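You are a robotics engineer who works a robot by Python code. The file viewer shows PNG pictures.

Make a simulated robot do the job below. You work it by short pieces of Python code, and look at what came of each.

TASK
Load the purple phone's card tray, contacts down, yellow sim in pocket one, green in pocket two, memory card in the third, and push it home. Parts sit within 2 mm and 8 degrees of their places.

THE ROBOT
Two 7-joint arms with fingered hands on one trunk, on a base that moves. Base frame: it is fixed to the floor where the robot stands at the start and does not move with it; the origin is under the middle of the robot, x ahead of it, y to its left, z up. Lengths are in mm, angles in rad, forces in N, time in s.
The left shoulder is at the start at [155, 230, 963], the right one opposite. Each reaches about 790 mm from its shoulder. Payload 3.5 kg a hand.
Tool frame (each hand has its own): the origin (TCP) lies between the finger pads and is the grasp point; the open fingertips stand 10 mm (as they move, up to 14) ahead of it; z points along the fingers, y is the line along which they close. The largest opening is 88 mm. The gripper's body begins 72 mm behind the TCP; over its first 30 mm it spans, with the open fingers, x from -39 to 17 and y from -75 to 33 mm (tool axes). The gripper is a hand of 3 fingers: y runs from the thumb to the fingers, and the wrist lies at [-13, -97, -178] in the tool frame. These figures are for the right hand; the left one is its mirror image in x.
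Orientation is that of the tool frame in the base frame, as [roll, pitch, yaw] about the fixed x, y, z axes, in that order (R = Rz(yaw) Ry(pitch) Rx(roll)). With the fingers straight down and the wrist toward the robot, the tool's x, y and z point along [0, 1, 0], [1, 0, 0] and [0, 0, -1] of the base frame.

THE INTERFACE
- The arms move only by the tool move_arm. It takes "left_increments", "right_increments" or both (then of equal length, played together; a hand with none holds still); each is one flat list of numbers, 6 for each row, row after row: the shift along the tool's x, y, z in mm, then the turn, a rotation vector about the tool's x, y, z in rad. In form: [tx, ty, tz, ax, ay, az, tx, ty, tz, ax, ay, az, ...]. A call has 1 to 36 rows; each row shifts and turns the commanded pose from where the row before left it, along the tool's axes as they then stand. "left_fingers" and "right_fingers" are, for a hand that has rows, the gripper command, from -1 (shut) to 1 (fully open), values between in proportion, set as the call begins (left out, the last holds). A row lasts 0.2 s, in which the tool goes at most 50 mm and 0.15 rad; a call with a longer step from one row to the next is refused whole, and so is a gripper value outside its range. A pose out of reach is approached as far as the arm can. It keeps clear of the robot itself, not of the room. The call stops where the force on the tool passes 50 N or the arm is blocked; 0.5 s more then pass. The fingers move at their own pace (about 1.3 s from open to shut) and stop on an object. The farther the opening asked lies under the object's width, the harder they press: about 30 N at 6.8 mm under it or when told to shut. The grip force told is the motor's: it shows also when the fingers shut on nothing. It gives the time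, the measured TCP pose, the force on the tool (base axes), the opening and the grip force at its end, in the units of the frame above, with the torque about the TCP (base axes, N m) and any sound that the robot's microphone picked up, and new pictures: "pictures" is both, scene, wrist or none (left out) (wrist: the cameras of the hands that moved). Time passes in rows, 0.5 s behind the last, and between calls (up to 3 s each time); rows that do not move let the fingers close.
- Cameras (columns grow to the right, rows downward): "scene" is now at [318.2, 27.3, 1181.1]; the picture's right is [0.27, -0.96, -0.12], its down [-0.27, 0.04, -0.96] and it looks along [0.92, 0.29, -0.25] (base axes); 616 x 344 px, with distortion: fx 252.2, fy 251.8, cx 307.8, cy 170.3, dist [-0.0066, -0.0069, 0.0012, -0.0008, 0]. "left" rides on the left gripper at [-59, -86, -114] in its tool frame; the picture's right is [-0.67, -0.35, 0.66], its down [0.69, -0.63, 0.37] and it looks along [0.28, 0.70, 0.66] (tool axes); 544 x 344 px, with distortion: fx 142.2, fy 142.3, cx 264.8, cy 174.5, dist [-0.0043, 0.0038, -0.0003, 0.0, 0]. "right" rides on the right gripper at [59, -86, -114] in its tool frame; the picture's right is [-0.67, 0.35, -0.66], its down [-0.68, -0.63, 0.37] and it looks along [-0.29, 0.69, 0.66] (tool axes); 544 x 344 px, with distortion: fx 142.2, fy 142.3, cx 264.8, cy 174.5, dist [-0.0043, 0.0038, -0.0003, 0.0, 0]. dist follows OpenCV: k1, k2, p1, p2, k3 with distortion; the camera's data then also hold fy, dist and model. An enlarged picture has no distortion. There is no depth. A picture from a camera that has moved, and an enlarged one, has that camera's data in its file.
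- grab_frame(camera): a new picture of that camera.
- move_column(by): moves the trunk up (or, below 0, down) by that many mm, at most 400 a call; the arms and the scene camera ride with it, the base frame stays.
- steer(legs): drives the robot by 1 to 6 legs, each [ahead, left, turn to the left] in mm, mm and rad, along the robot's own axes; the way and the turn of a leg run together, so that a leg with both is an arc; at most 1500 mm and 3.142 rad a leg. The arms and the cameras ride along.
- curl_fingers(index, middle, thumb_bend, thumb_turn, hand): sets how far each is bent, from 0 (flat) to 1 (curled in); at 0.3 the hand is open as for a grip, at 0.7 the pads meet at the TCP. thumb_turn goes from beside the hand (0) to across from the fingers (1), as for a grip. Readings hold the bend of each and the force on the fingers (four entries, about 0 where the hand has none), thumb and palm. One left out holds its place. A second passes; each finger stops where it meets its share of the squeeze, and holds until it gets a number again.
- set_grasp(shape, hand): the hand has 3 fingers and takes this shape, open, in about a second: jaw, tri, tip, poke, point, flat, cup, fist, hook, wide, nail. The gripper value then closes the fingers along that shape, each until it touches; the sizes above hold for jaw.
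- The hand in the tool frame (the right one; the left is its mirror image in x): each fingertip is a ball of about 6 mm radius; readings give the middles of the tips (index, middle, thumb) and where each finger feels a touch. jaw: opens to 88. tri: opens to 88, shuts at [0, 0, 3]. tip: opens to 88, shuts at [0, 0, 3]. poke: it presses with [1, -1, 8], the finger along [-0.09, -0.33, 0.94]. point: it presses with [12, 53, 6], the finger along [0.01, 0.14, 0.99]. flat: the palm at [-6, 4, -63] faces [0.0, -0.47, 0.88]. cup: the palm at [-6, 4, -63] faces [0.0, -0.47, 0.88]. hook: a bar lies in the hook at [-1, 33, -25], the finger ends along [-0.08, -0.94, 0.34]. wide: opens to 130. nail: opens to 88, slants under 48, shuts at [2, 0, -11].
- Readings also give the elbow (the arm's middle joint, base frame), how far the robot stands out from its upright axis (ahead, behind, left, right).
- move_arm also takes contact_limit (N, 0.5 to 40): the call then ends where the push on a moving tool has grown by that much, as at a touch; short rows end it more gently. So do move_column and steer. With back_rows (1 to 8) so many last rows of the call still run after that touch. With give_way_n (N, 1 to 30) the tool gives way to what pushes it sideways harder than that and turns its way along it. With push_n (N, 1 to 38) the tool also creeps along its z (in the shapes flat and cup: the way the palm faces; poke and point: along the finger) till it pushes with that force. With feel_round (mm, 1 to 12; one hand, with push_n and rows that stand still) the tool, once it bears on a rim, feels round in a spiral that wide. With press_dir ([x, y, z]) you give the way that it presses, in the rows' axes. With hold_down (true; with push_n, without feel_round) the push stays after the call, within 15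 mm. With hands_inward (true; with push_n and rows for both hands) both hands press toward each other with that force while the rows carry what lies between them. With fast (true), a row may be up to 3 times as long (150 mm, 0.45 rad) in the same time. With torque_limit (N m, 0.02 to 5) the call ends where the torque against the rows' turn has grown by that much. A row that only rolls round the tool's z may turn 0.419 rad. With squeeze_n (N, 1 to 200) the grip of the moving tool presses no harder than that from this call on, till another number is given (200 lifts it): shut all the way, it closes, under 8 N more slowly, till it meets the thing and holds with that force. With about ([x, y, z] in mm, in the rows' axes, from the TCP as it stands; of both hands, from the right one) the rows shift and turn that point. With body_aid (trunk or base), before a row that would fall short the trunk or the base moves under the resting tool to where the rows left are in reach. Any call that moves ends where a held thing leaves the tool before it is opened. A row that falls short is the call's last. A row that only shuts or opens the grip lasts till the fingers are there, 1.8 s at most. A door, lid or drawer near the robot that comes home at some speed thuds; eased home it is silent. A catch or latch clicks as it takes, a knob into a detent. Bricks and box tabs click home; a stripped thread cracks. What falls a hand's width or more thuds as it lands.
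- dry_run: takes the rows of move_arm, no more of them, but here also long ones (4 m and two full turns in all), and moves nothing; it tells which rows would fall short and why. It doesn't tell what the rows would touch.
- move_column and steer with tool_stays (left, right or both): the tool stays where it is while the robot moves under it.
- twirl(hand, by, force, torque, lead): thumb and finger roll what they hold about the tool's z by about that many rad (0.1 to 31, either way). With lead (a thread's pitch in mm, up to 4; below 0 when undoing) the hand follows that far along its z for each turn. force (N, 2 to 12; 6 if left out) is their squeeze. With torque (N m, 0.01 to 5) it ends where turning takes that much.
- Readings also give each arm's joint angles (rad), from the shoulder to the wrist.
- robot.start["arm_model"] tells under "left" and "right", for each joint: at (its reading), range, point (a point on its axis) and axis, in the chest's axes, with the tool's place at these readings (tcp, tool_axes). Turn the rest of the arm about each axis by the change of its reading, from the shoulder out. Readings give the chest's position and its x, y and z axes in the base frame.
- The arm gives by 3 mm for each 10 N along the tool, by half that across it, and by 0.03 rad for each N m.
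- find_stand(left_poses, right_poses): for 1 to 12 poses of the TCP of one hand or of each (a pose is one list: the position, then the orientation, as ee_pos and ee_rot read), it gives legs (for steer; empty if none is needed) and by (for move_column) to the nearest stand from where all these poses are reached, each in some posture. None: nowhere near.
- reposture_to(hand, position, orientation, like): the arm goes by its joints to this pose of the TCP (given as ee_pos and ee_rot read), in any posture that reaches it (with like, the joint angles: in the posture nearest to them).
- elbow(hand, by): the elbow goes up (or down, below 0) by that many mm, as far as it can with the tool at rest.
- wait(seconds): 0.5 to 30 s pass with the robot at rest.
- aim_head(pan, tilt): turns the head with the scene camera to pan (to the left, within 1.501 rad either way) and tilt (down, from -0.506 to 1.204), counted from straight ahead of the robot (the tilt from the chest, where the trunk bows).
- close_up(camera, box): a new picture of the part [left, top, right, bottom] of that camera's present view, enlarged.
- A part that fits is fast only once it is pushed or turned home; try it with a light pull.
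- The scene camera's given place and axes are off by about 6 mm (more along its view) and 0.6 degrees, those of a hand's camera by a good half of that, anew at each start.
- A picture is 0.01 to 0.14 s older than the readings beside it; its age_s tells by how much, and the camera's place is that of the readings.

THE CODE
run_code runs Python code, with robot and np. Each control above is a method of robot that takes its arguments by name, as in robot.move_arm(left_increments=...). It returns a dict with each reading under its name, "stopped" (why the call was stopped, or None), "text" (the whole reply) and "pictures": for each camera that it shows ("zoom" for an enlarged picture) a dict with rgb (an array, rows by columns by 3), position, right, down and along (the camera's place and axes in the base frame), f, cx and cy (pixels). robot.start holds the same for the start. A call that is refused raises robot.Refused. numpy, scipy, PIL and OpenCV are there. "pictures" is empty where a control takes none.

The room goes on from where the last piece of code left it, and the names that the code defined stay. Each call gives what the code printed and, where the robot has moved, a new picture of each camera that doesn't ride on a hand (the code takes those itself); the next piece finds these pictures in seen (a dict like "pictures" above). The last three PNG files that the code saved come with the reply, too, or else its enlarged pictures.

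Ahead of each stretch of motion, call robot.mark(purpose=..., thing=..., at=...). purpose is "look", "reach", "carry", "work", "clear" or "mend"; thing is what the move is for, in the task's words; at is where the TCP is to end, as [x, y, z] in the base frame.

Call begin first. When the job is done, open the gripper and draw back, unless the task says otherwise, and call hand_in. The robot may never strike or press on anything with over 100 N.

Request:
begin()

```text
The code runs in /workdir/runs/start0.
t: 0.0
left_ee_pos: [402.6, 238.5, 1073.8]
left_ee_rot: [-3.14, 0.0, 1.574]
left_wrist_force: [0.4, 0.8, -0.2]
left_wrist_torque: [-0.01, 0.02, 0.01]
left_width: 87.5
left_grip_force: 0.0
left_shape: jaw
left_bend: [0.3, 0.3, 0.3, 0.97]
left_finger forces: [0.0, 0.1, 0.0, 0.0, 0.1, 0.1]
left_fingertips: [[-5.1, 49.0, 2.0], [8.6, 49.5, 2.7], [0.6, -50.3, 1.2]]
left_joint angles: [2.449, 1.658, -0.862, 2.169, 2.869, -2.438, 2.096]
left_elbow: [259.6, 484.1, 1091.3]
right_ee_pos: [561.0, -154.2, 1109.7]
right_ee_rot: [-3.14, 0.001, 1.571]
right_wrist_force: [-0.1, 0.0, 0.6]
right_wrist_torque: [0.0, 0.01, 0.0]
right_width: 87.4
right_grip_force: 0.1
right_shape: jaw
right_bend: [0.3, 0.3, 0.3, 0.97]
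right_finger forces: [0.0, 0.1, 0.0, 0.0, 0.0, 0.0]
right_fingertips: [[4.4, 49.7, 1.2], [-8.5, 50.3, 3.2], [-0.1, -49.8, 1.1]]
right_joint angles: [2.719, 1.218, -1.454, 1.599, -2.089, 2.018, -2.848]
right_elbow: [326.2, -385.1, 1158.0]
trunk travel left (down, up): [-54.0, 401.0]
robot x, y, heading: [-3.9, 2.0, 0.002]
stands out: [626.0, 246.0, 552.0, 450.0]
chest position: [97.3, 0.5, 952.0]
chest axes: [[0.9113, -0.0002, -0.4117], [0.0, 1.0, -0.0004], [0.4117, 0.0004, 0.9113]]
head pan, tilt: [0.298, -0.154]
at 0 s; pictures: scene
```

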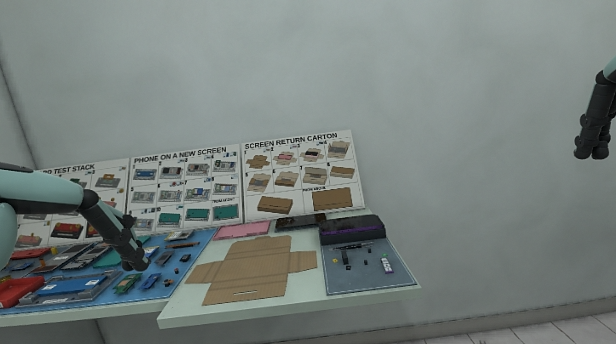

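```python
print(robot.start.keys())
p=robot.start['pictures']['scene']
print({k:v for k,v in p.items() if k!='rgb'})
r=robot.close_up(camera='scene', box=[300,200,440,305])
print(r['text'])
print(robot.start['arm_model'])
```

```text
dict_keys(['stopped', 'text', 't', 'left_ee_pos', 'left_ee_rot', 'left_wrist_force', 'left_wrist_torque', 'left_width', 'left_grip_force', 'left_shape', 'left_bend', 'left_finger forces', 'left_fingertips', 'left_joint angles', 'left_elbow', 'right_ee_pos', 'right_ee_rot', 'right_wrist_force', 'right_wrist_torque', 'right_width', 'right_grip_force', 'right_shape', 'right_bend', 'right_finger forces', 'right_fingertips', 'right_joint angles', 'right_elbow', 'trunk travel left (down, up)', 'robot x, y, heading', 'stands out', 'chest position', 'chest axes', 'head pan, tilt', 'pictures', 'arm_model'])
{'position': array([ 318.2,   27.3, 1181.1]), 'right': array([ 0.2684, -0.9557, -0.1208]), 'down': array([-0.2735,  0.0447, -0.9608]), 'along': array([ 0.9236,  0.291 , -0.2494]), 'f': 252.2, 'cx': 307.8, 'cy': 170.3, 'fy': 251.8, 'dist': array([-0.0066, -0.0069,  0.0012, -0.0008,  0.    ]), 'model': 'radial', 'age_s': 0.024}
3.28 times; it has an f, cx and cy of its own
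{'left': {'at': [2.44835, 1.65719, -0.86202, 2.17014, 2.86915, -2.4377, 2.09544], 'range': [[-1.15192, 2.96706], [-0.40143, 2.56563], [-2.56563, 2.56563], [0.03491, 2.51327], [-2.86234, 2.86234], [-2.86234, 2.86234], [-3.00197, 3.00197]], 'point': [[35.3, 172.6, -0.1], [47.9, 229.6, 33.7], [59.9, 309.6, 73.9], [87.1, 483.3, 193.7], [80.6, 417.8, 263.5], [61.1, 249.2, 358.2], [109.4, 249.2, 332.0]], 'axis': [[0.0015, -0.9552, -0.2959], [-0.7719, -0.1892, 0.6069], [-0.1333, -0.8853, -0.4455], [0.9906, -0.1328, -0.0323], [0.1004, 0.8674, -0.4875], [-0.7976, 0.4329, -0.4202], [-0.8789, -0.0007, 0.4771]], 'slides': [False, False, False, False, False, False, False], 'tcp': [223.0, 236.6, 236.6], 'tool_axes': [[-0.0009, 1.0, -0.0003], [0.9099, 0.001, 0.4148], [0.4148, 0.0002, -0.9099]]}, 'right': {'at': [2.71905, 1.21894, -1.45316, 1.59907, -2.08898, 2.01708, -2.84768], 'range': [[-1.15192, 2.96706], [-0.40143, 2.56563], [-2.56563, 2.56563], [0.03491, 2.51327], [-2.86234, 2.86234], [-2.86234, 2.86234], [-3.00197, 3.00197]], 'point': [[35.4, -173.4, -0.2], [43.4, -229.6, 36.2], [65.5, -283.4, 105.2], [123.5, -385.9, 282.5], [149.6, -327.6, 353.9], [189.9, -168.4, 458.0], [238.2, -168.4, 431.7]], 'axis': [[-0.0012, -0.9555, 0.2951], [0.9138, -0.1209, -0.3877], [0.2454, -0.5962, 0.7644], [-0.9455, 0.0269, 0.3245], [0.207, 0.819, 0.5352], [0.32, 0.8293, -0.4581], [0.8787, 0.0003, -0.4775]], 'slides': [False, False, False, False, False, False, False], 'tcp': [351.7, -155.6, 336.3], 'tool_axes': [[0.0004, 1.0, 0.0013], [0.9101, -0.0009, 0.4144], [0.4144, 0.0011, -0.9101]]}}
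at 0 s; pictures: 002_zoom.png
```

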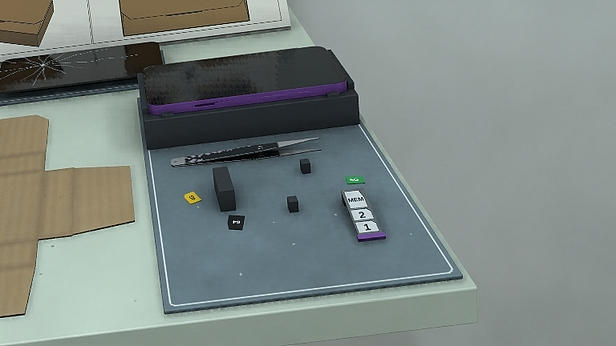

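```python
from PIL import Image
import cv2
def save(im,name,s=1):
    im=np.asarray(im)
    if s!=1: im=cv2.resize(im,None,fx=s,fy=s,interpolation=cv2.INTER_CUBIC)
    Image.fromarray(im).save(name)
Z={}
for n,b in dict(a=[325,228,405,280],b=[315,205,400,255],c=[230,120,380,220]).items():
    r=robot.close_up(camera='scene', box=b)
    Z[n]=r['pictures']['zoom']
    print(r['text'],{k:v for k,v in Z[n].items() if k!='rgb'})
    save(Z[n]['rgb'],f'z{n}.png',2)
```

```text
6.63 times; it has an f, cx and cy of its own {'position': array([ 318.2,   27.3, 1181.1]), 'right': array([ 0.2684, -0.9557, -0.1208]), 'down': array([-0.2735,  0.0447, -0.9608]), 'along': array([ 0.9236,  0.291 , -0.2494]), 'f': 1671.9, 'cx': -72.5, 'cy': -383.3, 'age_s': 0.024}
6.91 times; it has an f, cx and cy of its own {'position': array([ 318.2,   27.3, 1181.1]), 'right': array([ 0.2684, -0.9557, -0.1208]), 'down': array([-0.2735,  0.0447, -0.9608]), 'along': array([ 0.9236,  0.291 , -0.2494]), 'f': 1742.9, 'cx': -36.3, 'cy': -240.6, 'age_s': 0.024}
3.46 times; it has an f, cx and cy of its own {'position': array([ 318.2,   27.3, 1181.1]), 'right': array([ 0.2684, -0.9557, -0.1208]), 'down': array([-0.2735,  0.0447, -0.9608]), 'along': array([ 0.9236,  0.291 , -0.2494]), 'f': 871.5, 'cx': 317.4, 'cy': 174.4, 'age_s': 0.024}
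at 0 s; pictures: za.png, zb.png, zc.png
```

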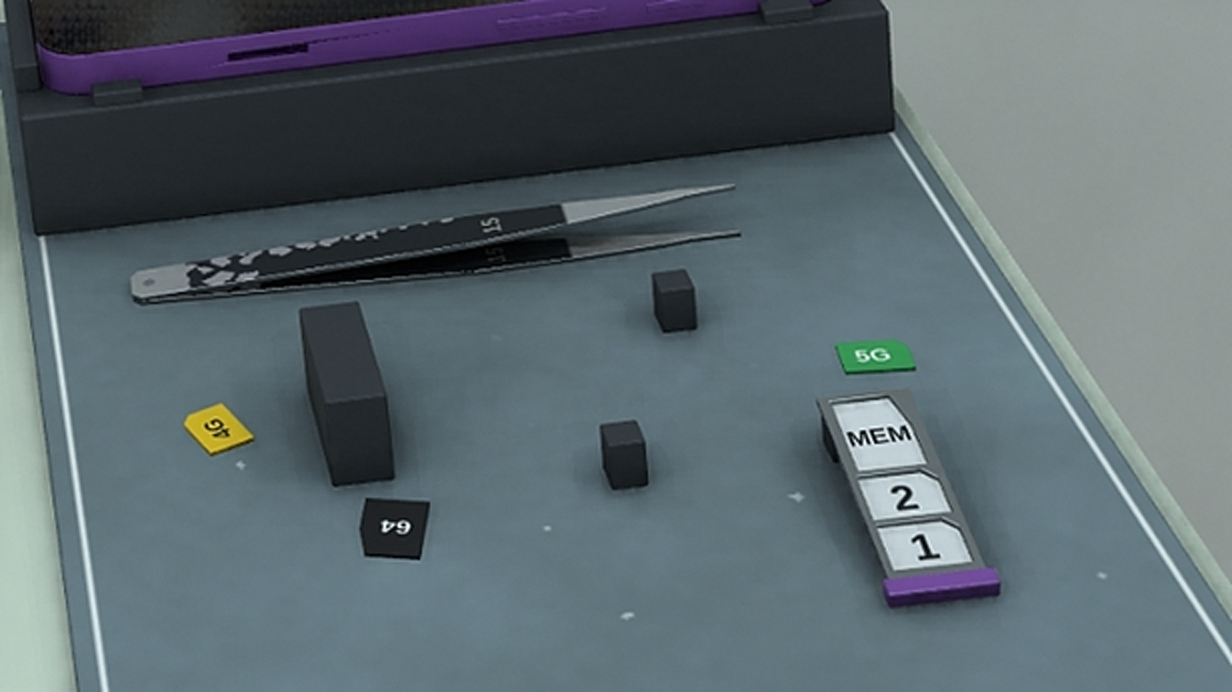

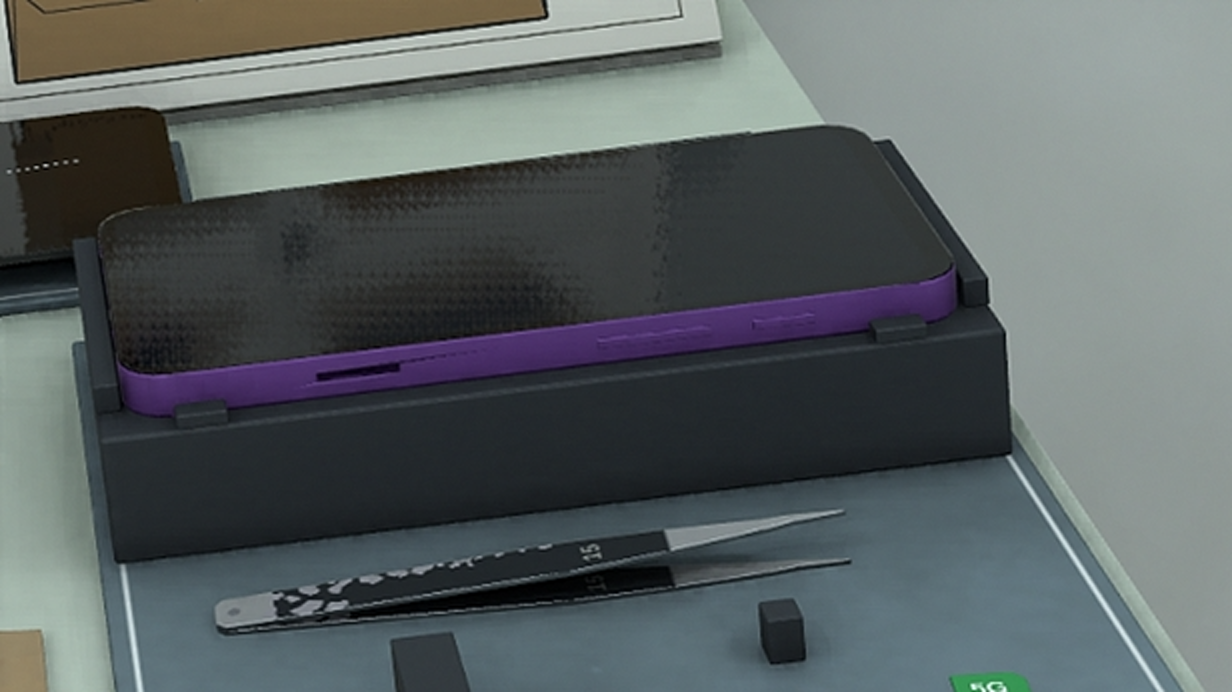

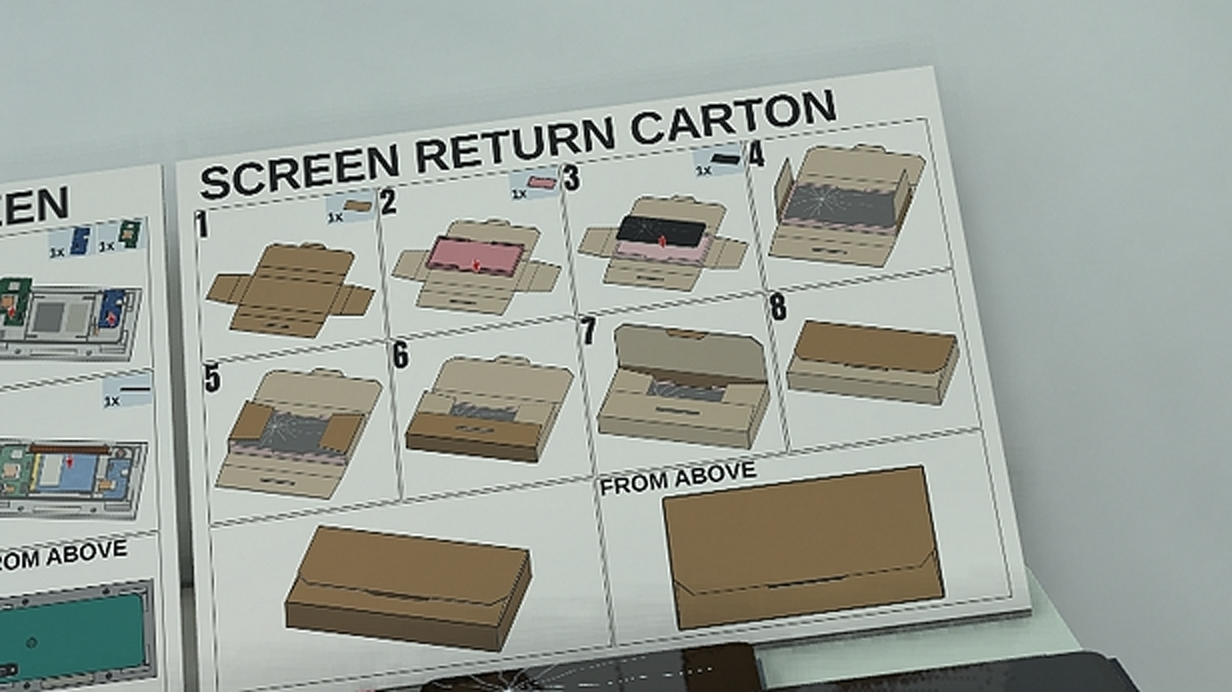

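```python
F={}
for c in ['left','right']:
    r=robot.grab_frame(camera=c)
    F[c]=r['pictures'][c]
    print({k:v for k,v in F[c].items() if k!='rgb'})
    save(F[c]['rgb'],f'f{c}.png',2)
```

```text
{'position': array([ 317.3,  179.2, 1185.2]), 'right': array([-0.3484, -0.672 , -0.6536]), 'down': array([-0.6309,  0.6838, -0.3666]), 'along': array([ 0.6933,  0.2846, -0.6622]), 'f': 142.2, 'cx': 264.8, 'cy': 174.5, 'fy': 142.3, 'dist': array([-0.0043,  0.0038, -0.0003,  0.    ,  0.    ]), 'model': 'radial', 'age_s': 0.017}
{'position': array([ 476.6,  -96.3, 1225.1]), 'right': array([ 0.3492, -0.671 ,  0.6542]), 'down': array([-0.6309, -0.6845, -0.3654]), 'along': array([ 0.6929, -0.2851, -0.6623]), 'f': 142.2, 'cx': 264.8, 'cy': 174.5, 'fy': 142.3, 'dist': array([-0.0043,  0.0038, -0.0003,  0.    ,  0.    ]), 'model': 'radial', 'age_s': 0.021}
at 0 s; pictures: fleft.png, fright.png
```

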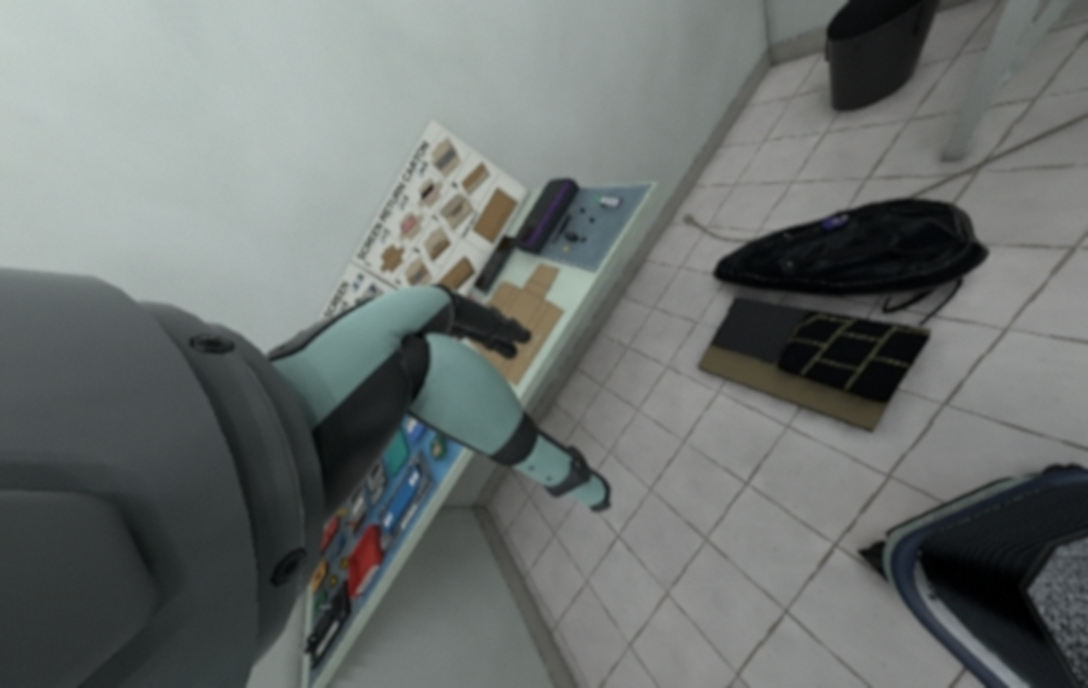

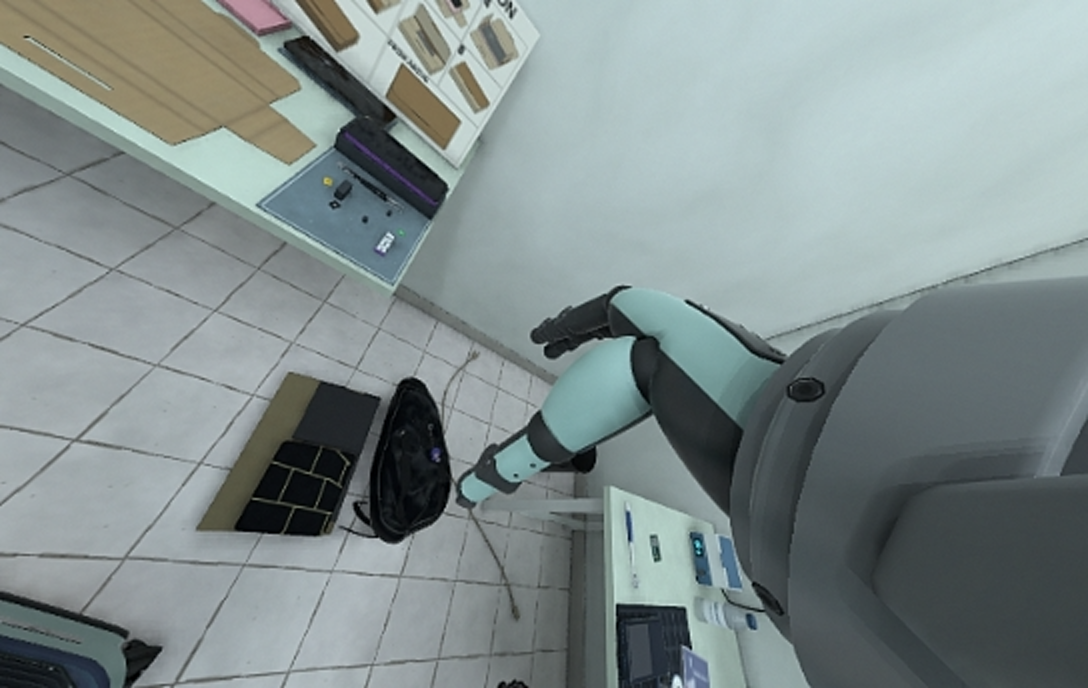

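```python
def ray(P,u,v):
    x=(u-P['cx'])/P['f']; y=(v-P['cy'])/P.get('fy',P['f'])
    if 'dist' in P and P['dist'] is not None:
        K=np.array([[P['f'],0,P['cx']],[0,P.get('fy',P['f']),P['cy']],[0,0,1.]])
        q=cv2.undistortPoints(np.array([[[u,v]]],float),K,np.array(P['dist'],float))[0,0]
        x,y=q
    d=P['along']+x*P['right']+y*P['down']
    return np.array(P['position'],float), d/np.linalg.norm(d)
def onz(P,u,v,z):
    o,d=ray(P,u,v); return o+d*(z-o[2])/d[2]
def tri(obs):
    A=np.zeros((3,3));b=np.zeros(3);R=[]
    for P,u,v in obs:
        o,d=ray(P,u,v);M=np.eye(3)-np.outer(d,d);A+=M;b+=M@o;R.append((o,M))
    x=np.linalg.solve(A,b)
    return x,[round(float(np.linalg.norm(M@(x-o))),2) for o,M in R]
def proj(P,X):
    d=np.asarray(X,float)-P['position']
    z=d@P['along']
    return np.stack([P['cx']+P['f']*(d@P['right'])/z, P['cy']+P.get('fy',P['f'])*(d@P['down'])/z],-1)
r=robot.close_up(camera='right', box=[125,55,235,150]); Z['r0']=r['pictures']['zoom']; save(Z['r0']['rgb'],'zr0.png',2)
print(Z['r0']['rgb'].shape)
r=robot.close_up(camera='left', box=[250,80,335,145]); Z['l0']=r['pictures']['zoom']; save(Z['l0']['rgb'],'zl0.png',2)
for n,(u,v) in dict(f1=(198,528),f2=(290,373),f3=(378,397),f4=(330,534),bag1=(405,378),bag2=(395,542),case=(160,650),case2=(0,592)).items():
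    print(n,onz(F['right'],u/2,v/2,0).round())
for n,(u,v) in dict(case=(862,552),c2=(1088,466),c3=(990,688)).items():
    print(n,onz(F['left'],u/2,v/2,0).round())
```

```text
(346, 544, 3)
f1 [396. -48.   0.]
f2 [816. 123.   0.]
f3 [ 933. -145.    0.]
f4 [ 510. -330.    0.]
bag1 [1067. -172.    0.]
bag2 [ 576. -530.    0.]
case [ 209. -187.    0.]
case2 [218. 107.   0.]
case [204. 171.   0.]
c2 [ 191. -236.    0.]
c3 [ -7. 191.   0.]
at 0 s; pictures: zr0.png, zl0.png
```

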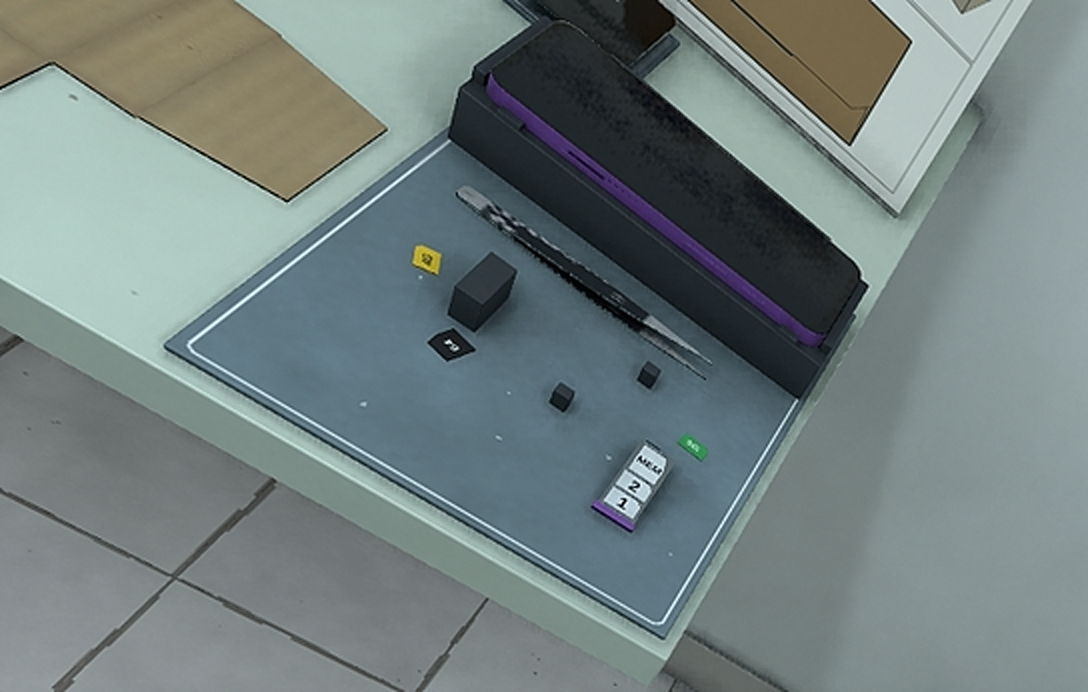

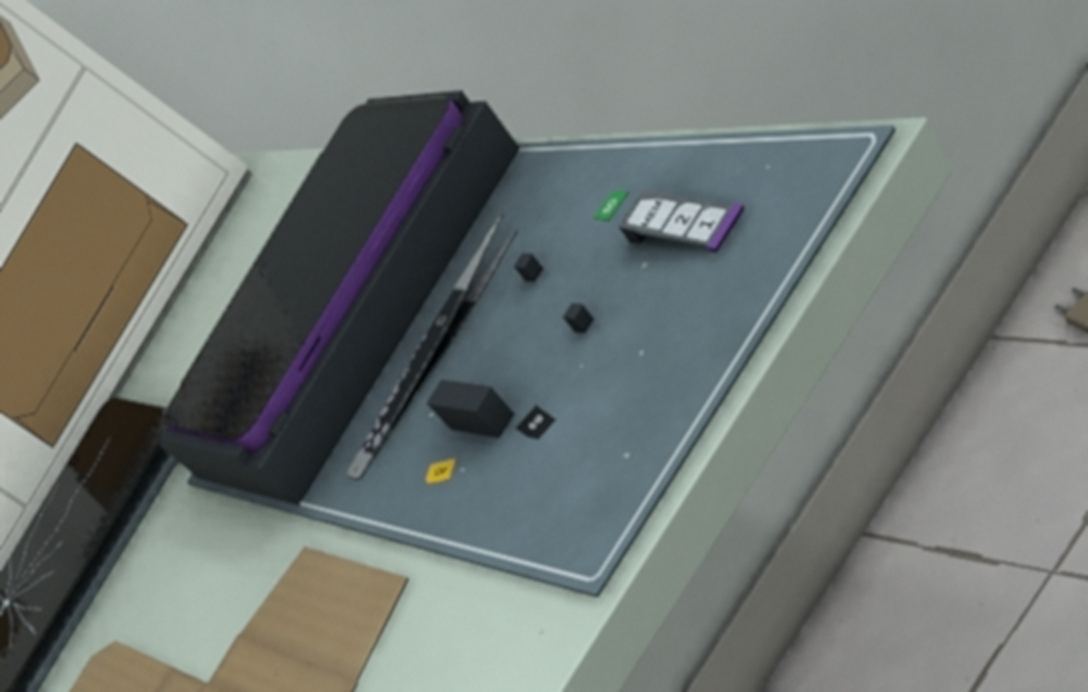

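```python
def T(*obs): return tri([(Z[n],u/2,v/2) for n,u,v in obs])
pts=dict(
yellow=[('a',219,429),('r0',427,260),('l0',440,471)],
green=[('a',875,357),('r0',692,447),('l0',611,206)],
mem=[('a',395,528),('r0',451,345),('l0',536,421)],
t1=[('a',925,547),('r0',622,503),('l0',706,223)],
t2=[('a',904,497),('r0',635,486),('l0',682,217)],
tM=[('a',880,436),('r0',650,464),('l0',652,212)],
slot=[('a',268,52),('r0',587,165),('l0',311,352)],
c1=[('r0',164,347),('l0',599,594)],
c2=[('r0',664,637),('l0',894,127)],
blk1=[('a',672,280),('r0',651,369),('l0',525,262)],
blk2=[('a',622,432),('r0',563,391),('l0',576,312)],
big=[('a',343,351),('r0',486,277),('l0',462,394)],
crL=[('a',35,233),('r0',449,138),('l0',298,501)],
crR=[('a',893,131),('r0',800,397),('l0',518,146)],
)
for k,o in pts.items():
    x,e=T(*o);print(k,x.round(1),e)
```

```text
yellow [825.7 153.9 827.4] [8.28, 8.0, 1.54]
green [857.3  42.4 827.9] [8.4, 8.05, 1.18]
mem [800.9 119.2 828. ] [7.86, 7.88, 1.16]
t1 [800.7  34.8 831.2] [7.83, 7.63, 0.87]
t2 [810.7  37.6 833.3] [7.85, 7.77, 0.72]
tM [823.4  41.3 835.8] [8.18, 8.24, 0.94]
slot [905.  154.7 858.3] [8.79, 8.77, 1.54]
c1 [713.4 152.6 829.3] [4.05, 4.05]
c2 [766.4 -14.5 830.4] [3.88, 3.88]
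blk1 [866.3  77.  835.3] [8.12, 8.41, 1.65]
blk2 [818.3  82.7 836. ] [7.49, 8.09, 1.82]
big [825.6 130.  844.4] [7.82, 8.53, 1.87]
crL [885.4 200.5 828.2] [8.66, 8.24, 1.25]
crR [937.1  38.6 827.9] [9.93, 9.36, 0.96]
at 0 s; pictures: none, as the robot has not moved
```

```python
th=0.307
U=np.array([np.cos(th),np.sin(th),0]);V=np.array([-np.sin(th),np.cos(th),0]);W=np.array([0,0,1.])
def rect(P,c,half=15,s=16,e1=None,e2=None):
    # picture up = e1 (ahead), picture left = e2
    e1=U if e1 is None else e1; e2=V if e2 is None else e2
    if np.isscalar(half): half=(half,half)
    n1=int(2*half[0]*s);n2=int(2*half[1]*s)
    a=half[0]-(np.arange(n1)+.5)/s; b=half[1]-(np.arange(n2)+.5)/s
    X=np.asarray(c)[None,None]+a[:,None,None]*e1+b[None,:,None]*e2
    uv=proj(P,X).astype(np.float32)
    return cv2.remap(P['rgb'],uv[...,0],uv[...,1],cv2.INTER_CUBIC)
rows=[]
for n in ['a','r0']:
    row=[]
    for k in ['yellow','green','mem','t2']:
        o=[q for q in pts[k] if q[0]==n][0]
        c=onz(Z[n],o[1]/2,o[2]/2,828.5 if k!='t2' else 833)
        row.append(rect(Z[n],c,half=(25,12),s=12))
    rows.append(np.hstack(row))
save(np.vstack(rows),'rect.png')
for n,a,b in [('f1',(198,528),(872,428)),('f2',(290,373),(700,370)),('f3',(378,397),(735,299)),('f4',(330,534),(928,330))]:
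    x,e=tri([(F['right'],a[0]/2,a[1]/2),(F['left'],b[0]/2,b[1]/2)]);print(n,x.round(),e,(x@U).round(),(x@V).round())
x,e=tri([(F['right'],160/2,650/2),(F['left'],1080/2,466/2)]);print(x,e)
```

```text
f1 [395. -55.  82.] [7.43, 7.43] 360.0 -171.0
f2 [797. 112.  30.] [12.06, 12.06] 793.0 -134.0
f3 [ 890. -145.   93.] [9.15, 9.15] 804.0 -408.0
f4 [ 503. -319.   70.] [6.05, 6.05] 382.0 -456.0
[ 219.28076763 -184.9410788   109.68436322] [14.12, 14.12]
at 0 s; pictures: rect.png
```

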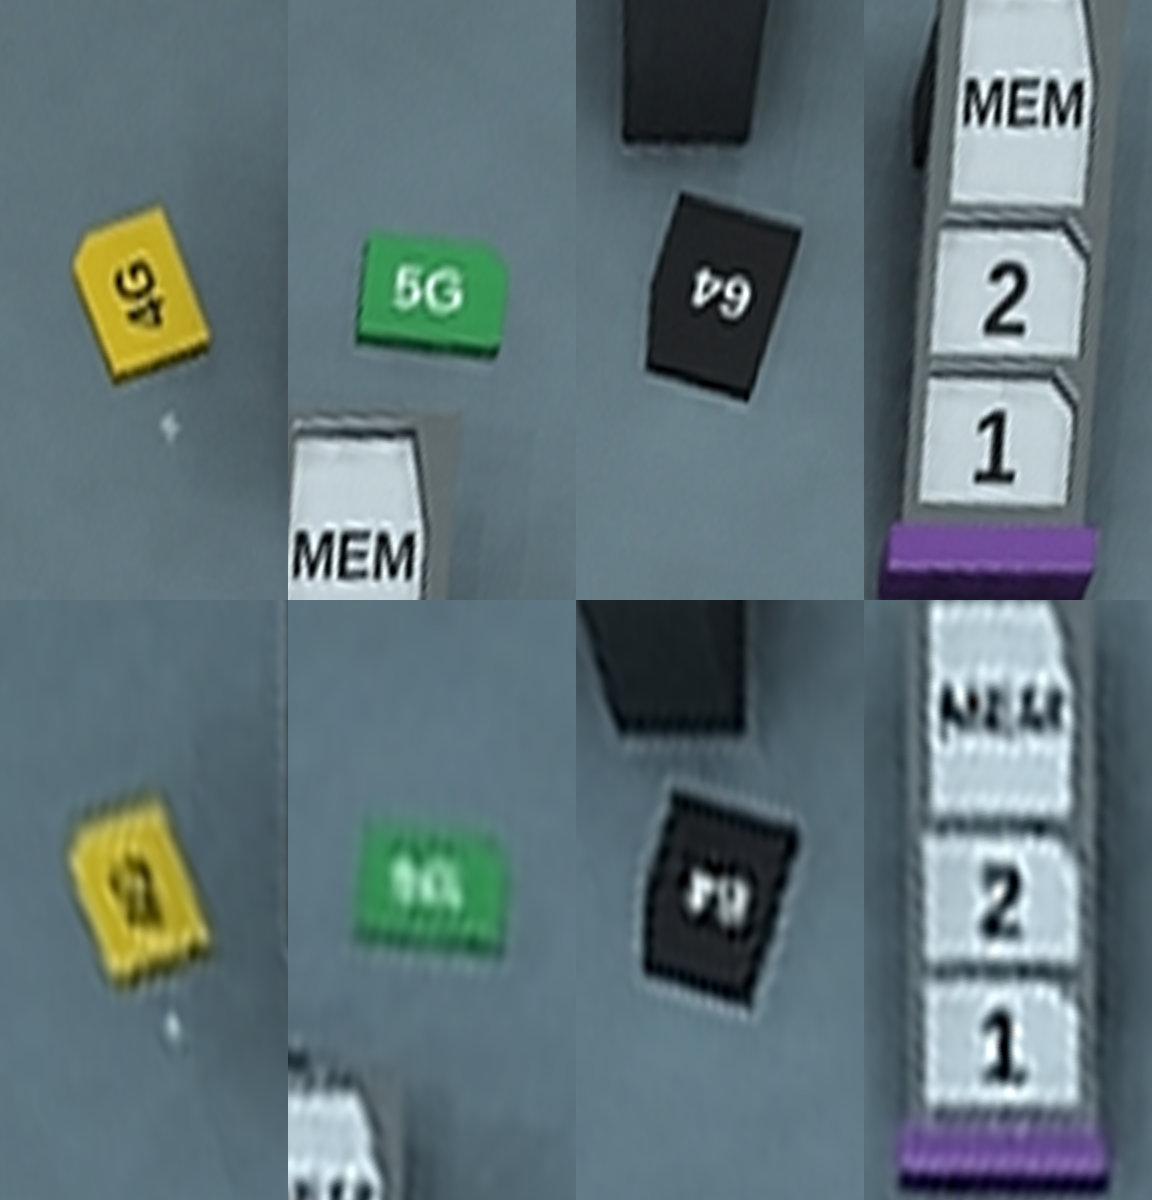

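```python
from scipy.spatial.transform import Rotation as Rot
from scipy.optimize import least_squares
AM=robot.start['arm_model']['right']
def fk(q,AM=AM):
    R=np.eye(3);t=np.zeros(3);P=[]
    for i in range(7):
        a=np.array(AM['axis'][i]);a=a/np.linalg.norm(a);p=np.array(AM['point'][i])
        P.append(R@p+t)
        Ri=Rot.from_rotvec(a*(q[i]-AM['at'][i])).as_matrix()
        t=R@(p-Ri@p)+t;R=R@Ri
    return R@np.array(AM['tcp'])+t, R@np.array(AM['tool_axes']).T, np.array(P)
S=robot.start
Cp=np.array(S['chest position']);Ca=np.array(S['chest axes']).T
x,R,P=fk(S['right_joint angles'])
print(Cp+Ca@x,(Ca@R).round(3),(Cp+P@Ca.T).round())
print(Rot.from_euler('xyz',S['right_ee_rot']).as_matrix().round(3))
def Rtool(phi):
    # z down, tool y at base-frame heading phi
    y=np.array([np.cos(phi),np.sin(phi),0]);z=np.array([0,0,-1.]);return np.stack([np.cross(y,z),y,z],1)
def eul(R): return list(Rot.from_matrix(R).as_euler('xyz'))
def tab(u,v,z): return u*U+v*V+z*W
for k in ['yellow','green','mem','t1','slot']:
    x,e=T(*pts[k]);print(k,(x@U).round(),(x@V).round())
D=np.radians
poses=[list(tab(833,-103,830))+eul(Rtool(th+D(22))),list(tab(833,-103,830))+eul(Rtool(th+D(-158))),
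 list(tab(830,-219,830))+eul(Rtool(th+D(84))),list(tab(799,-128,830))+eul(Rtool(th+D(-106))),list(tab(799,-128,830))+eul(Rtool(th+D(74))),
 list(tab(785,-209,835))+eul(Rtool(th+D(87))),list(tab(785,-209,835))+eul(Rtool(th+D(-93))),list(tab(885,-126,860))+eul(Rtool(th+D(90)))]
for sel in [[0,2,4,5,6,7],[2,3,5,7],[1,2,3,5,7]]:
    r=robot.find_stand(right_poses=[[float(a) for a in poses[i]] for i in sel]);print(sel,r['text'])
```

```text
[ 556.2255634  -154.85974379 1113.32639237] [[ 0.001  1.     0.002]
 [ 1.    -0.001 -0.   ]
 [-0.001  0.002 -1.   ]] [[ 129. -173.  937.]
 [ 152. -229.  967.]
 [ 200. -283. 1021.]
 [ 326. -385. 1159.]
 [ 380. -327. 1213.]
 [ 459. -167. 1291.]
 [ 492. -167. 1247.]]
[[-0.     1.    -0.002]
 [ 1.     0.    -0.001]
 [-0.001 -0.002 -1.   ]]
yellow 834.0 -103.0
green 830.0 -219.0
mem 799.0 -128.0
t1 774.0 -209.0
slot 909.0 -126.0
[0, 2, 4, 5, 6, 7] legs: [[300.0, 300.0, 0.0]]
by: 0.0
[2, 3, 5, 7] legs: [[300.0, 300.0, 0.0]]
by: 0.0
[1, 2, 3, 5, 7] legs: [[300.0, 300.0, 0.0]]
by: 0.0
at 0 s; pictures: scene
```

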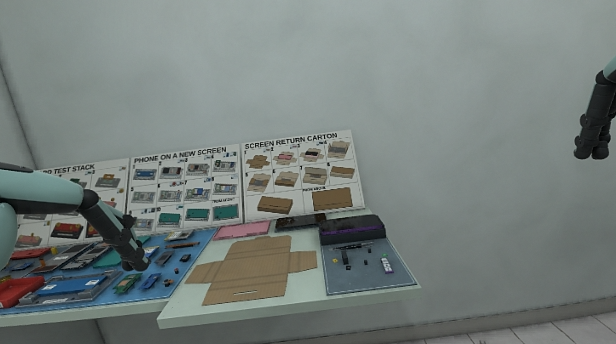

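```python
rng=np.array(AM['range'])
q0=np.array(S['right_joint angles'])
def ik(xc,Rc,qs,w=0.02):
    mid=rng.mean(1);half=(rng[:,1]-rng[:,0])/2
    def f(q):
        x,R,P=fk(q)
        return np.r_[(x-xc),300*Rot.from_matrix(R@Rc.T).as_rotvec(),1.0*(q-qs),1.0*((q-mid)/half)**7]
    s=least_squares(f,np.clip(qs,rng[:,0]+.011,rng[:,1]-.011),bounds=(rng[:,0]+.01,rng[:,1]-.01),max_nfev=30)
    return s.x,np.linalg.norm(s.fun[:6])
def chest(u,v,h,dz=0):
    Rz=Rot.from_euler('z',h).as_matrix()
    return tab(u,v,0)+Rz@Cp+dz*W, Rz@Ca
def sweep(st,p,angs,q):
    cp,ca=chest(*st);out=[]
    for a in angs:
        q,e=ik(ca.T@(p-cp),ca.T@Rtool(th+D(a)),q);out.append((a,q.copy(),e,cp+ca@fk(q)[2][3]))
    return out
for st in [(280,110,th),(350,110,th),(330,150,th),(330,120,th-0.3),(330,150,0)]:
    print(st)
    p=tab(799,-150,835)
    o=sweep(st,p,[0,0,0],q0);qq=o[-1][1]
    for angs in [range(0,-130,-15),range(0,190,15)]:
        for a,q,e,el in sweep(st,p,angs,qq)[::2]+sweep(st,p,angs,qq)[7:8]:
            print('  ',a,q.round(2),round(e,1),el.round())
```

```text
(280, 110, 0.307)
   0 [ 2.24  1.75 -1.69  2.37 -2.29  1.33 -2.29] 0.0 [ 627. -213. 1050.]
   -30 [ 2.34  1.57 -1.76  2.36 -2.48  1.79 -1.88] 0.0 [ 663. -171. 1068.]
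   -60 [ 2.44  1.36 -1.88  2.22 -2.44  2.1  -1.54] 0.0 [ 689. -119. 1091.]
   -90 [ 2.46  1.22 -1.93  2.02 -2.28  2.29 -1.26] 0.0 [ 703.  -80. 1099.]
   -120 [ 2.43  1.14 -1.97  1.81 -2.09  2.39 -0.98] 0.0 [ 711.  -59. 1096.]
   -105 [ 2.45  1.17 -1.95  1.91 -2.19  2.35 -1.12] 0.0 [ 708.  -67. 1099.]
   0 [ 2.24  1.75 -1.69  2.37 -2.29  1.33 -2.29] 0.0 [ 627. -213. 1050.]
   30 [ 2.23  1.84 -1.73  2.26 -1.83  0.97 -2.97] 0.0 [ 608. -229. 1044.]
   60 [ 2.85  1.6  -2.56  2.31 -1.82  0.53 -2.99] 87.9 [ 629. -186. 1099.]
   90 [ 2.71  1.41 -2.56  2.35 -2.04  0.26 -2.99] 168.0 [ 661. -140. 1112.]
   120 [ 2.58  1.23 -2.56  2.31 -2.35  0.01 -2.99] 233.7 [ 692.  -91. 1109.]
   150 [ 2.66  1.12 -2.56  1.52 -2.85 -1.84 -1.8 ] 1.5 [ 691.  -59. 1131.]
   180 [ 2.65  0.96 -2.56  1.46 -2.85 -2.08 -2.08] 12.3 [ 697.  -12. 1136.]
   105 [ 2.65  1.32 -2.56  2.34 -2.19  0.15 -2.99] 202.6 [ 678. -115. 1113.]
(350, 110, 0.307)
   0 [-0.39  1.93  1.05  2.49 -2.24  1.41 -2.27] 0.0 [ 647. -220. 1041.]
   -30 [-0.45  2.16  1.12  2.47 -2.37  1.79 -1.8 ] 0.0 [ 682. -172. 1077.]
   -60 [-0.48  2.38  1.13  2.34 -2.3   2.08 -1.45] 0.0 [ 708. -119. 1100.]
   -90 [-0.6   2.49  1.21  2.14 -2.23  2.34 -1.21] 0.0 [ 729.  -86. 1095.]
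   -120 [-0.7   2.54  1.26  1.94 -2.12  2.5  -0.94] 0.0 [ 741.  -73. 1082.]
   -105 [-0.65  2.52  1.24  2.04 -2.18  2.44 -1.09] 0.0 [ 736.  -77. 1089.]
   0 [-0.39  1.93  1.05  2.49 -2.24  1.41 -2.27] 0.0 [ 647. -220. 1041.]
   30 [-0.51  1.82  1.11  2.38 -1.85  1.08 -2.95] 0.0 [ 625. -240. 1020.]
   60 [ 0.42  2.35 -0.12  2.5  -1.57  0.28 -2.99] 80.0 [ 626. -165. 1139.]
   90 [ 0.21  2.51 -0.08  2.04 -2.82 -1.04 -1.47] 0.0 [ 641. -120. 1163.]
   120 [-0.07  2.5   0.24  1.85 -2.84 -1.44 -1.6 ] 0.0 [ 678. -105. 1143.]
   150 [-0.28  2.56  0.49  1.72 -2.85 -1.8  -1.74] 5.0 [ 705.  -81. 1131.]
   180 [-0.55  2.56  0.93  1.61 -2.85 -2.3  -1.67] 27.2 [ 732.  -71. 1099.]
   105 [ 0.07  2.5   0.07  1.94 -2.83 -1.25 -1.54] 0.0 [ 660. -114. 1153.]
(330, 150, 0.307)
   0 [ 1.29  2.06 -0.74  2.49 -2.1   1.17 -2.35] 0.0 [ 588. -194. 1063.]
   -30 [ 1.23  1.72 -0.51  2.5  -2.6   2.06 -2.16] 0.1 [ 662. -176.  998.]
   -60 [ 1.97  1.59 -1.32  2.43 -2.73  2.45 -1.83] 0.0 [ 702. -131. 1034.]
   -90 [ 2.36  1.45 -1.8   2.25 -2.47  2.48 -1.36] 0.0 [ 717.  -89. 1076.]
   -120 [ 2.43  1.36 -1.93  2.04 -2.19  2.47 -0.98] 0.0 [ 725.  -66. 1088.]
   -105 [ 2.42  1.39 -1.89  2.14 -2.33  2.47 -1.16] 0.0 [ 722.  -75. 1085.]
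   0 [ 1.29  2.06 -0.74  2.49 -2.1   1.17 -2.35] 0.0 [ 588. -194. 1063.]
   30 [ 1.09  2.17 -0.66  2.39 -1.59  0.72 -2.99] 14.4 [ 571. -188. 1087.]
   60 [ 0.4   2.45 -0.27  2.46 -1.58  0.07 -2.99] 100.6 [ 589. -116. 1156.]
   90 [ 0.15  2.5  -0.1   1.89 -2.78 -1.18 -1.51] 0.0 [ 620.  -90. 1155.]
   120 [-0.14  2.49  0.22  1.7  -2.8  -1.58 -1.63] 0.0 [ 655.  -76. 1134.]
   150 [-0.34  2.53  0.49  1.59 -2.85 -1.91 -1.77] 0.0 [ 680.  -54. 1120.]
   180 [-0.55  2.56  0.82  1.51 -2.85 -2.35 -1.78] 21.9 [ 701.  -40. 1098.]
   105 [ 0.    2.48  0.05  1.79 -2.79 -1.38 -1.57] 0.0 [ 638.  -85. 1144.]
(330, 120, 0.007000000000000006)
   0 [ 2.18  1.33 -1.53  2.29 -2.3   1.35 -2.24] 0.0 [ 641. -216. 1055.]
   -30 [ 2.35  1.15 -1.67  2.25 -2.42  1.72 -1.8 ] 0.0 [ 665. -168. 1085.]
   -60 [ 2.45  0.97 -1.77  2.1  -2.33  2.   -1.48] 0.0 [ 682. -113. 1106.]
   -90 [ 2.47  0.83 -1.82  1.89 -2.18  2.2  -1.23] 0.0 [ 693.  -74. 1109.]
   -120 [ 2.45  0.75 -1.87  1.67 -2.    2.34 -0.99] 0.0 [ 701.  -52. 1102.]
   -105 [ 2.46  0.79 -1.84  1.78 -2.1   2.28 -1.11] 0.0 [ 697.  -61. 1106.]
   0 [ 2.18  1.33 -1.53  2.29 -2.3   1.35 -2.24] 0.0 [ 641. -216. 1055.]
   30 [ 2.21  1.42 -1.63  2.19 -1.84  0.93 -2.88] 0.0 [ 621. -234. 1058.]
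   60 [ 2.8   1.18 -2.45  2.26 -1.58  0.22 -2.99] 76.3 [ 613. -168. 1154.]
   90 [ 2.77  0.99 -2.56  1.75 -2.81 -1.06 -1.46] 0.0 [ 639. -119. 1161.]
   120 [ 2.64  0.89 -2.42  1.55 -2.78 -1.5  -1.61] 0.0 [ 668.  -94. 1139.]
   150 [ 2.59  0.76 -2.35  1.41 -2.77 -1.86 -1.8 ] 0.0 [ 685.  -56. 1127.]
   180 [ 2.61  0.64 -2.34  1.38 -2.84 -2.06 -2.09] 0.0 [ 687.  -20. 1130.]
   105 [ 2.69  0.95 -2.47  1.65 -2.81 -1.29 -1.53] 0.0 [ 655. -110. 1148.]
(330, 150, 0)
   0 [ 2.18  1.41 -1.56  2.27 -2.25  1.28 -2.32] 0.0 [ 612. -207. 1054.]
   -30 [ 2.33  1.24 -1.68  2.25 -2.42  1.67 -1.86] 0.0 [ 640. -164. 1080.]
   -60 [ 2.44  1.05 -1.79  2.12 -2.36  1.96 -1.53] 0.0 [ 662. -110. 1103.]
   -90 [ 2.46  0.9  -1.84  1.91 -2.21  2.18 -1.28] 0.0 [ 677.  -69. 1107.]
   -120 [ 2.45  0.81 -1.89  1.68 -2.04  2.33 -1.04] 0.0 [ 687.  -45. 1102.]
   -105 [ 2.46  0.85 -1.87  1.79 -2.13  2.27 -1.16] 0.0 [ 682.  -55. 1105.]
   0 [ 2.18  1.41 -1.56  2.27 -2.25  1.28 -2.32] 0.0 [ 612. -207. 1054.]
   30 [ 2.4   1.46 -1.89  2.15 -1.68  0.8  -2.99] 0.1 [ 591. -211. 1079.]
   60 [ 2.84  1.19 -2.56  2.26 -1.6   0.16 -2.99] 88.4 [ 595. -145. 1157.]
   90 [ 2.74  1.04 -2.56  1.7  -2.83 -1.13 -1.45] 0.0 [ 627. -108. 1152.]
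   120 [ 2.61  0.94 -2.42  1.51 -2.79 -1.57 -1.61] 0.0 [ 657.  -81. 1132.]
   150 [ 2.56  0.81 -2.35  1.38 -2.78 -1.92 -1.81] 0.0 [ 675.  -44. 1122.]
   180 [ 2.6   0.68 -2.38  1.37 -2.85 -2.08 -2.13] 0.0 [ 676.   -5. 1129.]
   105 [ 2.67  1.   -2.47  1.6  -2.82 -1.36 -1.53] 0.0 [ 643.  -98. 1140.]
at 0 s; pictures: none, as the robot has not moved
```

```python
qf=np.array([2.24,1.75,-1.69,2.37,-2.29+np.pi,-1.33,-2.29+np.pi])
for st in [(280,110,th),(320,110,th),(300,120,th-0.25),(300,120,th+0.25)]:
    print(st)
    p=tab(799,-150,835)
    o=sweep(st,p,[0,0,0],qf);qq=o[-1][1]
    for angs in [range(0,-190,-15),range(0,220,15)]:
        for a,q,e,el in sweep(st,p,angs,qq)[::2]:
            print('  ',a,q.round(2),round(e,1),el.round())
```

```text
(280, 110, 0.307)
   0 [ 2.25  1.75 -1.7   2.37  1.6  -1.33  1.6 ] 0.0 [ 627. -213. 1050.]
   -30 [ 2.35  1.56 -1.77  2.36  1.77 -1.78  2.38] 0.0 [ 663. -171. 1069.]
   -60 [ 2.61  1.32 -2.09  2.22  2.09 -1.93  2.96] 0.0 [ 678. -109. 1117.]
   -90 [ 2.88  0.95 -2.56  1.93  2.46 -1.65  2.99] 21.3 [ 656.  -12. 1184.]
   -120 [ 2.7   0.91 -2.56  1.55  2.82 -1.81  2.99] 99.5 [6.890e+02 1.000e+00 1.149e+03]
   -150 [ 2.54  1.07 -2.56  1.43  2.85 -1.69  2.99] 194.2 [ 708.  -45. 1109.]
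   -180 [ 2.41  1.31 -2.56  1.55  2.85 -1.34  2.99] 287.1 [ 700. -116. 1072.]
   0 [ 2.25  1.75 -1.7   2.37  1.6  -1.33  1.6 ] 0.0 [ 627. -213. 1050.]
   30 [ 2.19  1.84 -1.68  2.26  1.83 -0.97  0.68] 0.0 [ 608. -229. 1043.]
   60 [ 2.11  1.8  -1.64  2.07  2.38 -1.   -0.22] 0.0 [ 620. -222. 1040.]
   90 [ 1.94  1.66 -1.45  1.85  2.77 -1.36 -0.72] 0.0 [ 653. -200. 1028.]
   120 [ 1.35  1.32 -0.59  1.69  2.85 -2.1  -0.58] 15.7 [ 698. -163.  927.]
   150 [ 1.73  1.38 -1.17  1.75  2.85 -2.02 -1.12] 61.8 [ 707. -147.  984.]
   180 [ 2.23  1.32 -1.84  1.79  2.85 -2.   -1.69] 71.2 [ 708. -113. 1056.]
   210 [ 2.53  1.15 -2.21  1.78  2.85 -2.03 -2.21] 43.8 [ 702.  -63. 1111.]
(320, 110, 0.307)
   0 [ 2.75  1.83 -2.21  2.5   1.57 -1.33  1.65] 0.1 [ 639. -215. 1059.]
   -30 [ 2.72  1.59 -2.16  2.5   1.75 -1.7   2.45] 0.0 [ 677. -165. 1099.]
   -60 [ 2.84  1.3  -2.32  2.36  2.08 -1.8   2.99] 0.0 [ 692.  -96. 1150.]
   -90 [ 2.93  1.   -2.56  2.03  2.48 -1.66  2.99] 41.9 [ 685.  -18. 1190.]
   -120 [ 2.74  0.97 -2.56  1.67  2.79 -1.78  2.99] 119.8 [ 720.   -5. 1155.]
   -150 [ 2.55  1.12 -2.56  1.53  2.85 -1.68  2.99] 208.1 [ 742.  -48. 1109.]
   -180 [ 2.38  1.37 -2.56  1.63  2.85 -1.31  2.99] 292.6 [ 732. -120. 1065.]
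   0 [ 2.75  1.83 -2.21  2.5   1.57 -1.33  1.65] 0.1 [ 639. -215. 1059.]
   30 [ 2.51  1.96 -1.99  2.4   1.8  -1.02  0.74] 0.0 [ 617. -235. 1036.]
   60 [ 2.38  1.91 -1.91  2.21  2.33 -0.99 -0.17] 0.0 [ 628. -228. 1040.]
   90 [ 2.24  1.77 -1.8   2.02  2.76 -1.27 -0.76] 0.0 [ 661. -205. 1046.]
   120 [ 1.24  1.42 -0.52  1.86  2.85 -1.99 -0.59] 15.6 [ 715. -178.  934.]
   150 [ 1.84  1.49 -1.33  1.92  2.85 -1.88 -1.18] 57.4 [ 726. -155. 1009.]
   180 [ 2.37  1.38 -1.99  1.94  2.85 -1.9  -1.71] 64.2 [ 730. -115. 1075.]
   210 [ 2.65  1.19 -2.32  1.93  2.85 -1.95 -2.2 ] 37.8 [ 724.  -62. 1129.]
(300, 120, 0.056999999999999995)
   0 [ 2.25  1.36 -1.64  2.22  1.59 -1.27  1.61] 0.0 [ 626. -210. 1064.]
   -30 [ 2.39  1.18 -1.77  2.19  1.75 -1.64  2.33] 0.0 [ 648. -162. 1092.]
   -60 [ 2.6   0.95 -2.01  2.04  2.07 -1.76  2.83] 0.0 [ 652.  -94. 1137.]
   -90 [ 2.82  0.65 -2.36  1.81  2.5  -1.62  2.99] 0.0 [ 629.   -3. 1180.]
   -120 [ 2.82  0.55 -2.56  1.61  2.85 -1.6   2.99] 53.5 [ 632.   21. 1174.]
   -150 [ 2.68  0.76 -2.56  1.56  2.85 -1.5   2.99] 172.1 [ 656.  -45. 1147.]
   -180 [ 2.55  1.   -2.56  1.66  2.85 -1.18  2.99] 276.8 [ 658. -122. 1113.]
   0 [ 2.25  1.36 -1.64  2.22  1.59 -1.27  1.61] 0.0 [ 626. -210. 1064.]
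   30 [ 2.11  1.44 -1.52  2.12  1.82 -0.98  0.72] 0.0 [ 614. -232. 1043.]
   60 [ 1.93  1.38 -1.33  1.92  2.31 -1.09 -0.11] 0.0 [ 627. -229. 1015.]
   90 [ 1.77  1.21 -1.09  1.68  2.64 -1.56 -0.51] 0.0 [ 658. -202.  976.]
   120 [ 1.64  0.95 -0.79  1.49  2.85 -2.22 -0.53] 8.5 [ 690. -151.  922.]
   150 [ 1.81  0.97 -1.12  1.54  2.85 -2.17 -1.03] 60.8 [ 697. -140.  960.]
   180 [ 2.11  0.96 -1.57  1.6   2.85 -2.13 -1.6 ] 78.0 [ 697. -116. 1025.]
   210 [ 2.38  0.85 -1.92  1.6   2.85 -2.14 -2.15] 54.2 [ 688.  -73. 1085.]
(300, 120, 0.5569999999999999)
   0 [ 2.96  2.52 -2.2   2.5   1.79 -1.88  1.42] 9.1 [ 613. -182.  902.]
   -30 [ 2.96  2.23 -2.32  2.5   1.88 -2.17  2.29] 17.8 [ 659. -165.  970.]
   -60 [ 0.69  2.07 -0.12  2.45  2.22 -2.13  2.99] 0.2 [ 677. -122. 1075.]
   -90 [ 0.3   2.56 -0.02  2.22  2.43 -1.67  2.99] 18.4 [ 645.  -28. 1176.]
   -120 [ 0.2   2.56 -0.15  1.96  2.72 -1.67  2.99] 80.4 [ 659.  -23. 1168.]
   -150 [ 0.16  2.56 -0.39  1.92  2.85 -1.45  2.99] 141.1 [ 665.  -26. 1163.]
   -180 [ 0.3   2.56 -0.75  2.13  2.85 -1.03  2.99] 213.7 [ 647.  -47. 1166.]
   0 [ 2.96  2.52 -2.2   2.5   1.79 -1.88  1.42] 9.1 [ 613. -182.  902.]
   30 [ 2.48  2.48 -1.89  2.41  1.97 -1.3   0.55] 0.0 [ 574. -202.  961.]
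   60 [ 2.4   2.39 -1.89  2.22  2.39 -1.3  -0.19] 0.0 [ 592. -197.  982.]
   90 [ 2.48  2.24 -2.    2.03  2.73 -1.56 -0.66] 0.0 [ 633. -179.  995.]
   120 [ 2.96  2.15 -2.46  1.93  2.85 -1.89 -0.88] 19.2 [ 672. -157.  987.]
   150 [ 2.91  1.96 -2.56  1.97  2.85 -1.93 -1.32] 52.0 [ 694. -132. 1029.]
   180 [ 2.82  1.75 -2.56  1.98  2.85 -2.03 -1.72] 53.2 [ 716.  -94. 1069.]
   210 [ 2.82  1.61 -2.56  2.    2.85 -2.19 -2.04] 27.4 [ 727.  -62. 1096.]
at 0 s; pictures: none, as the robot has not moved
```

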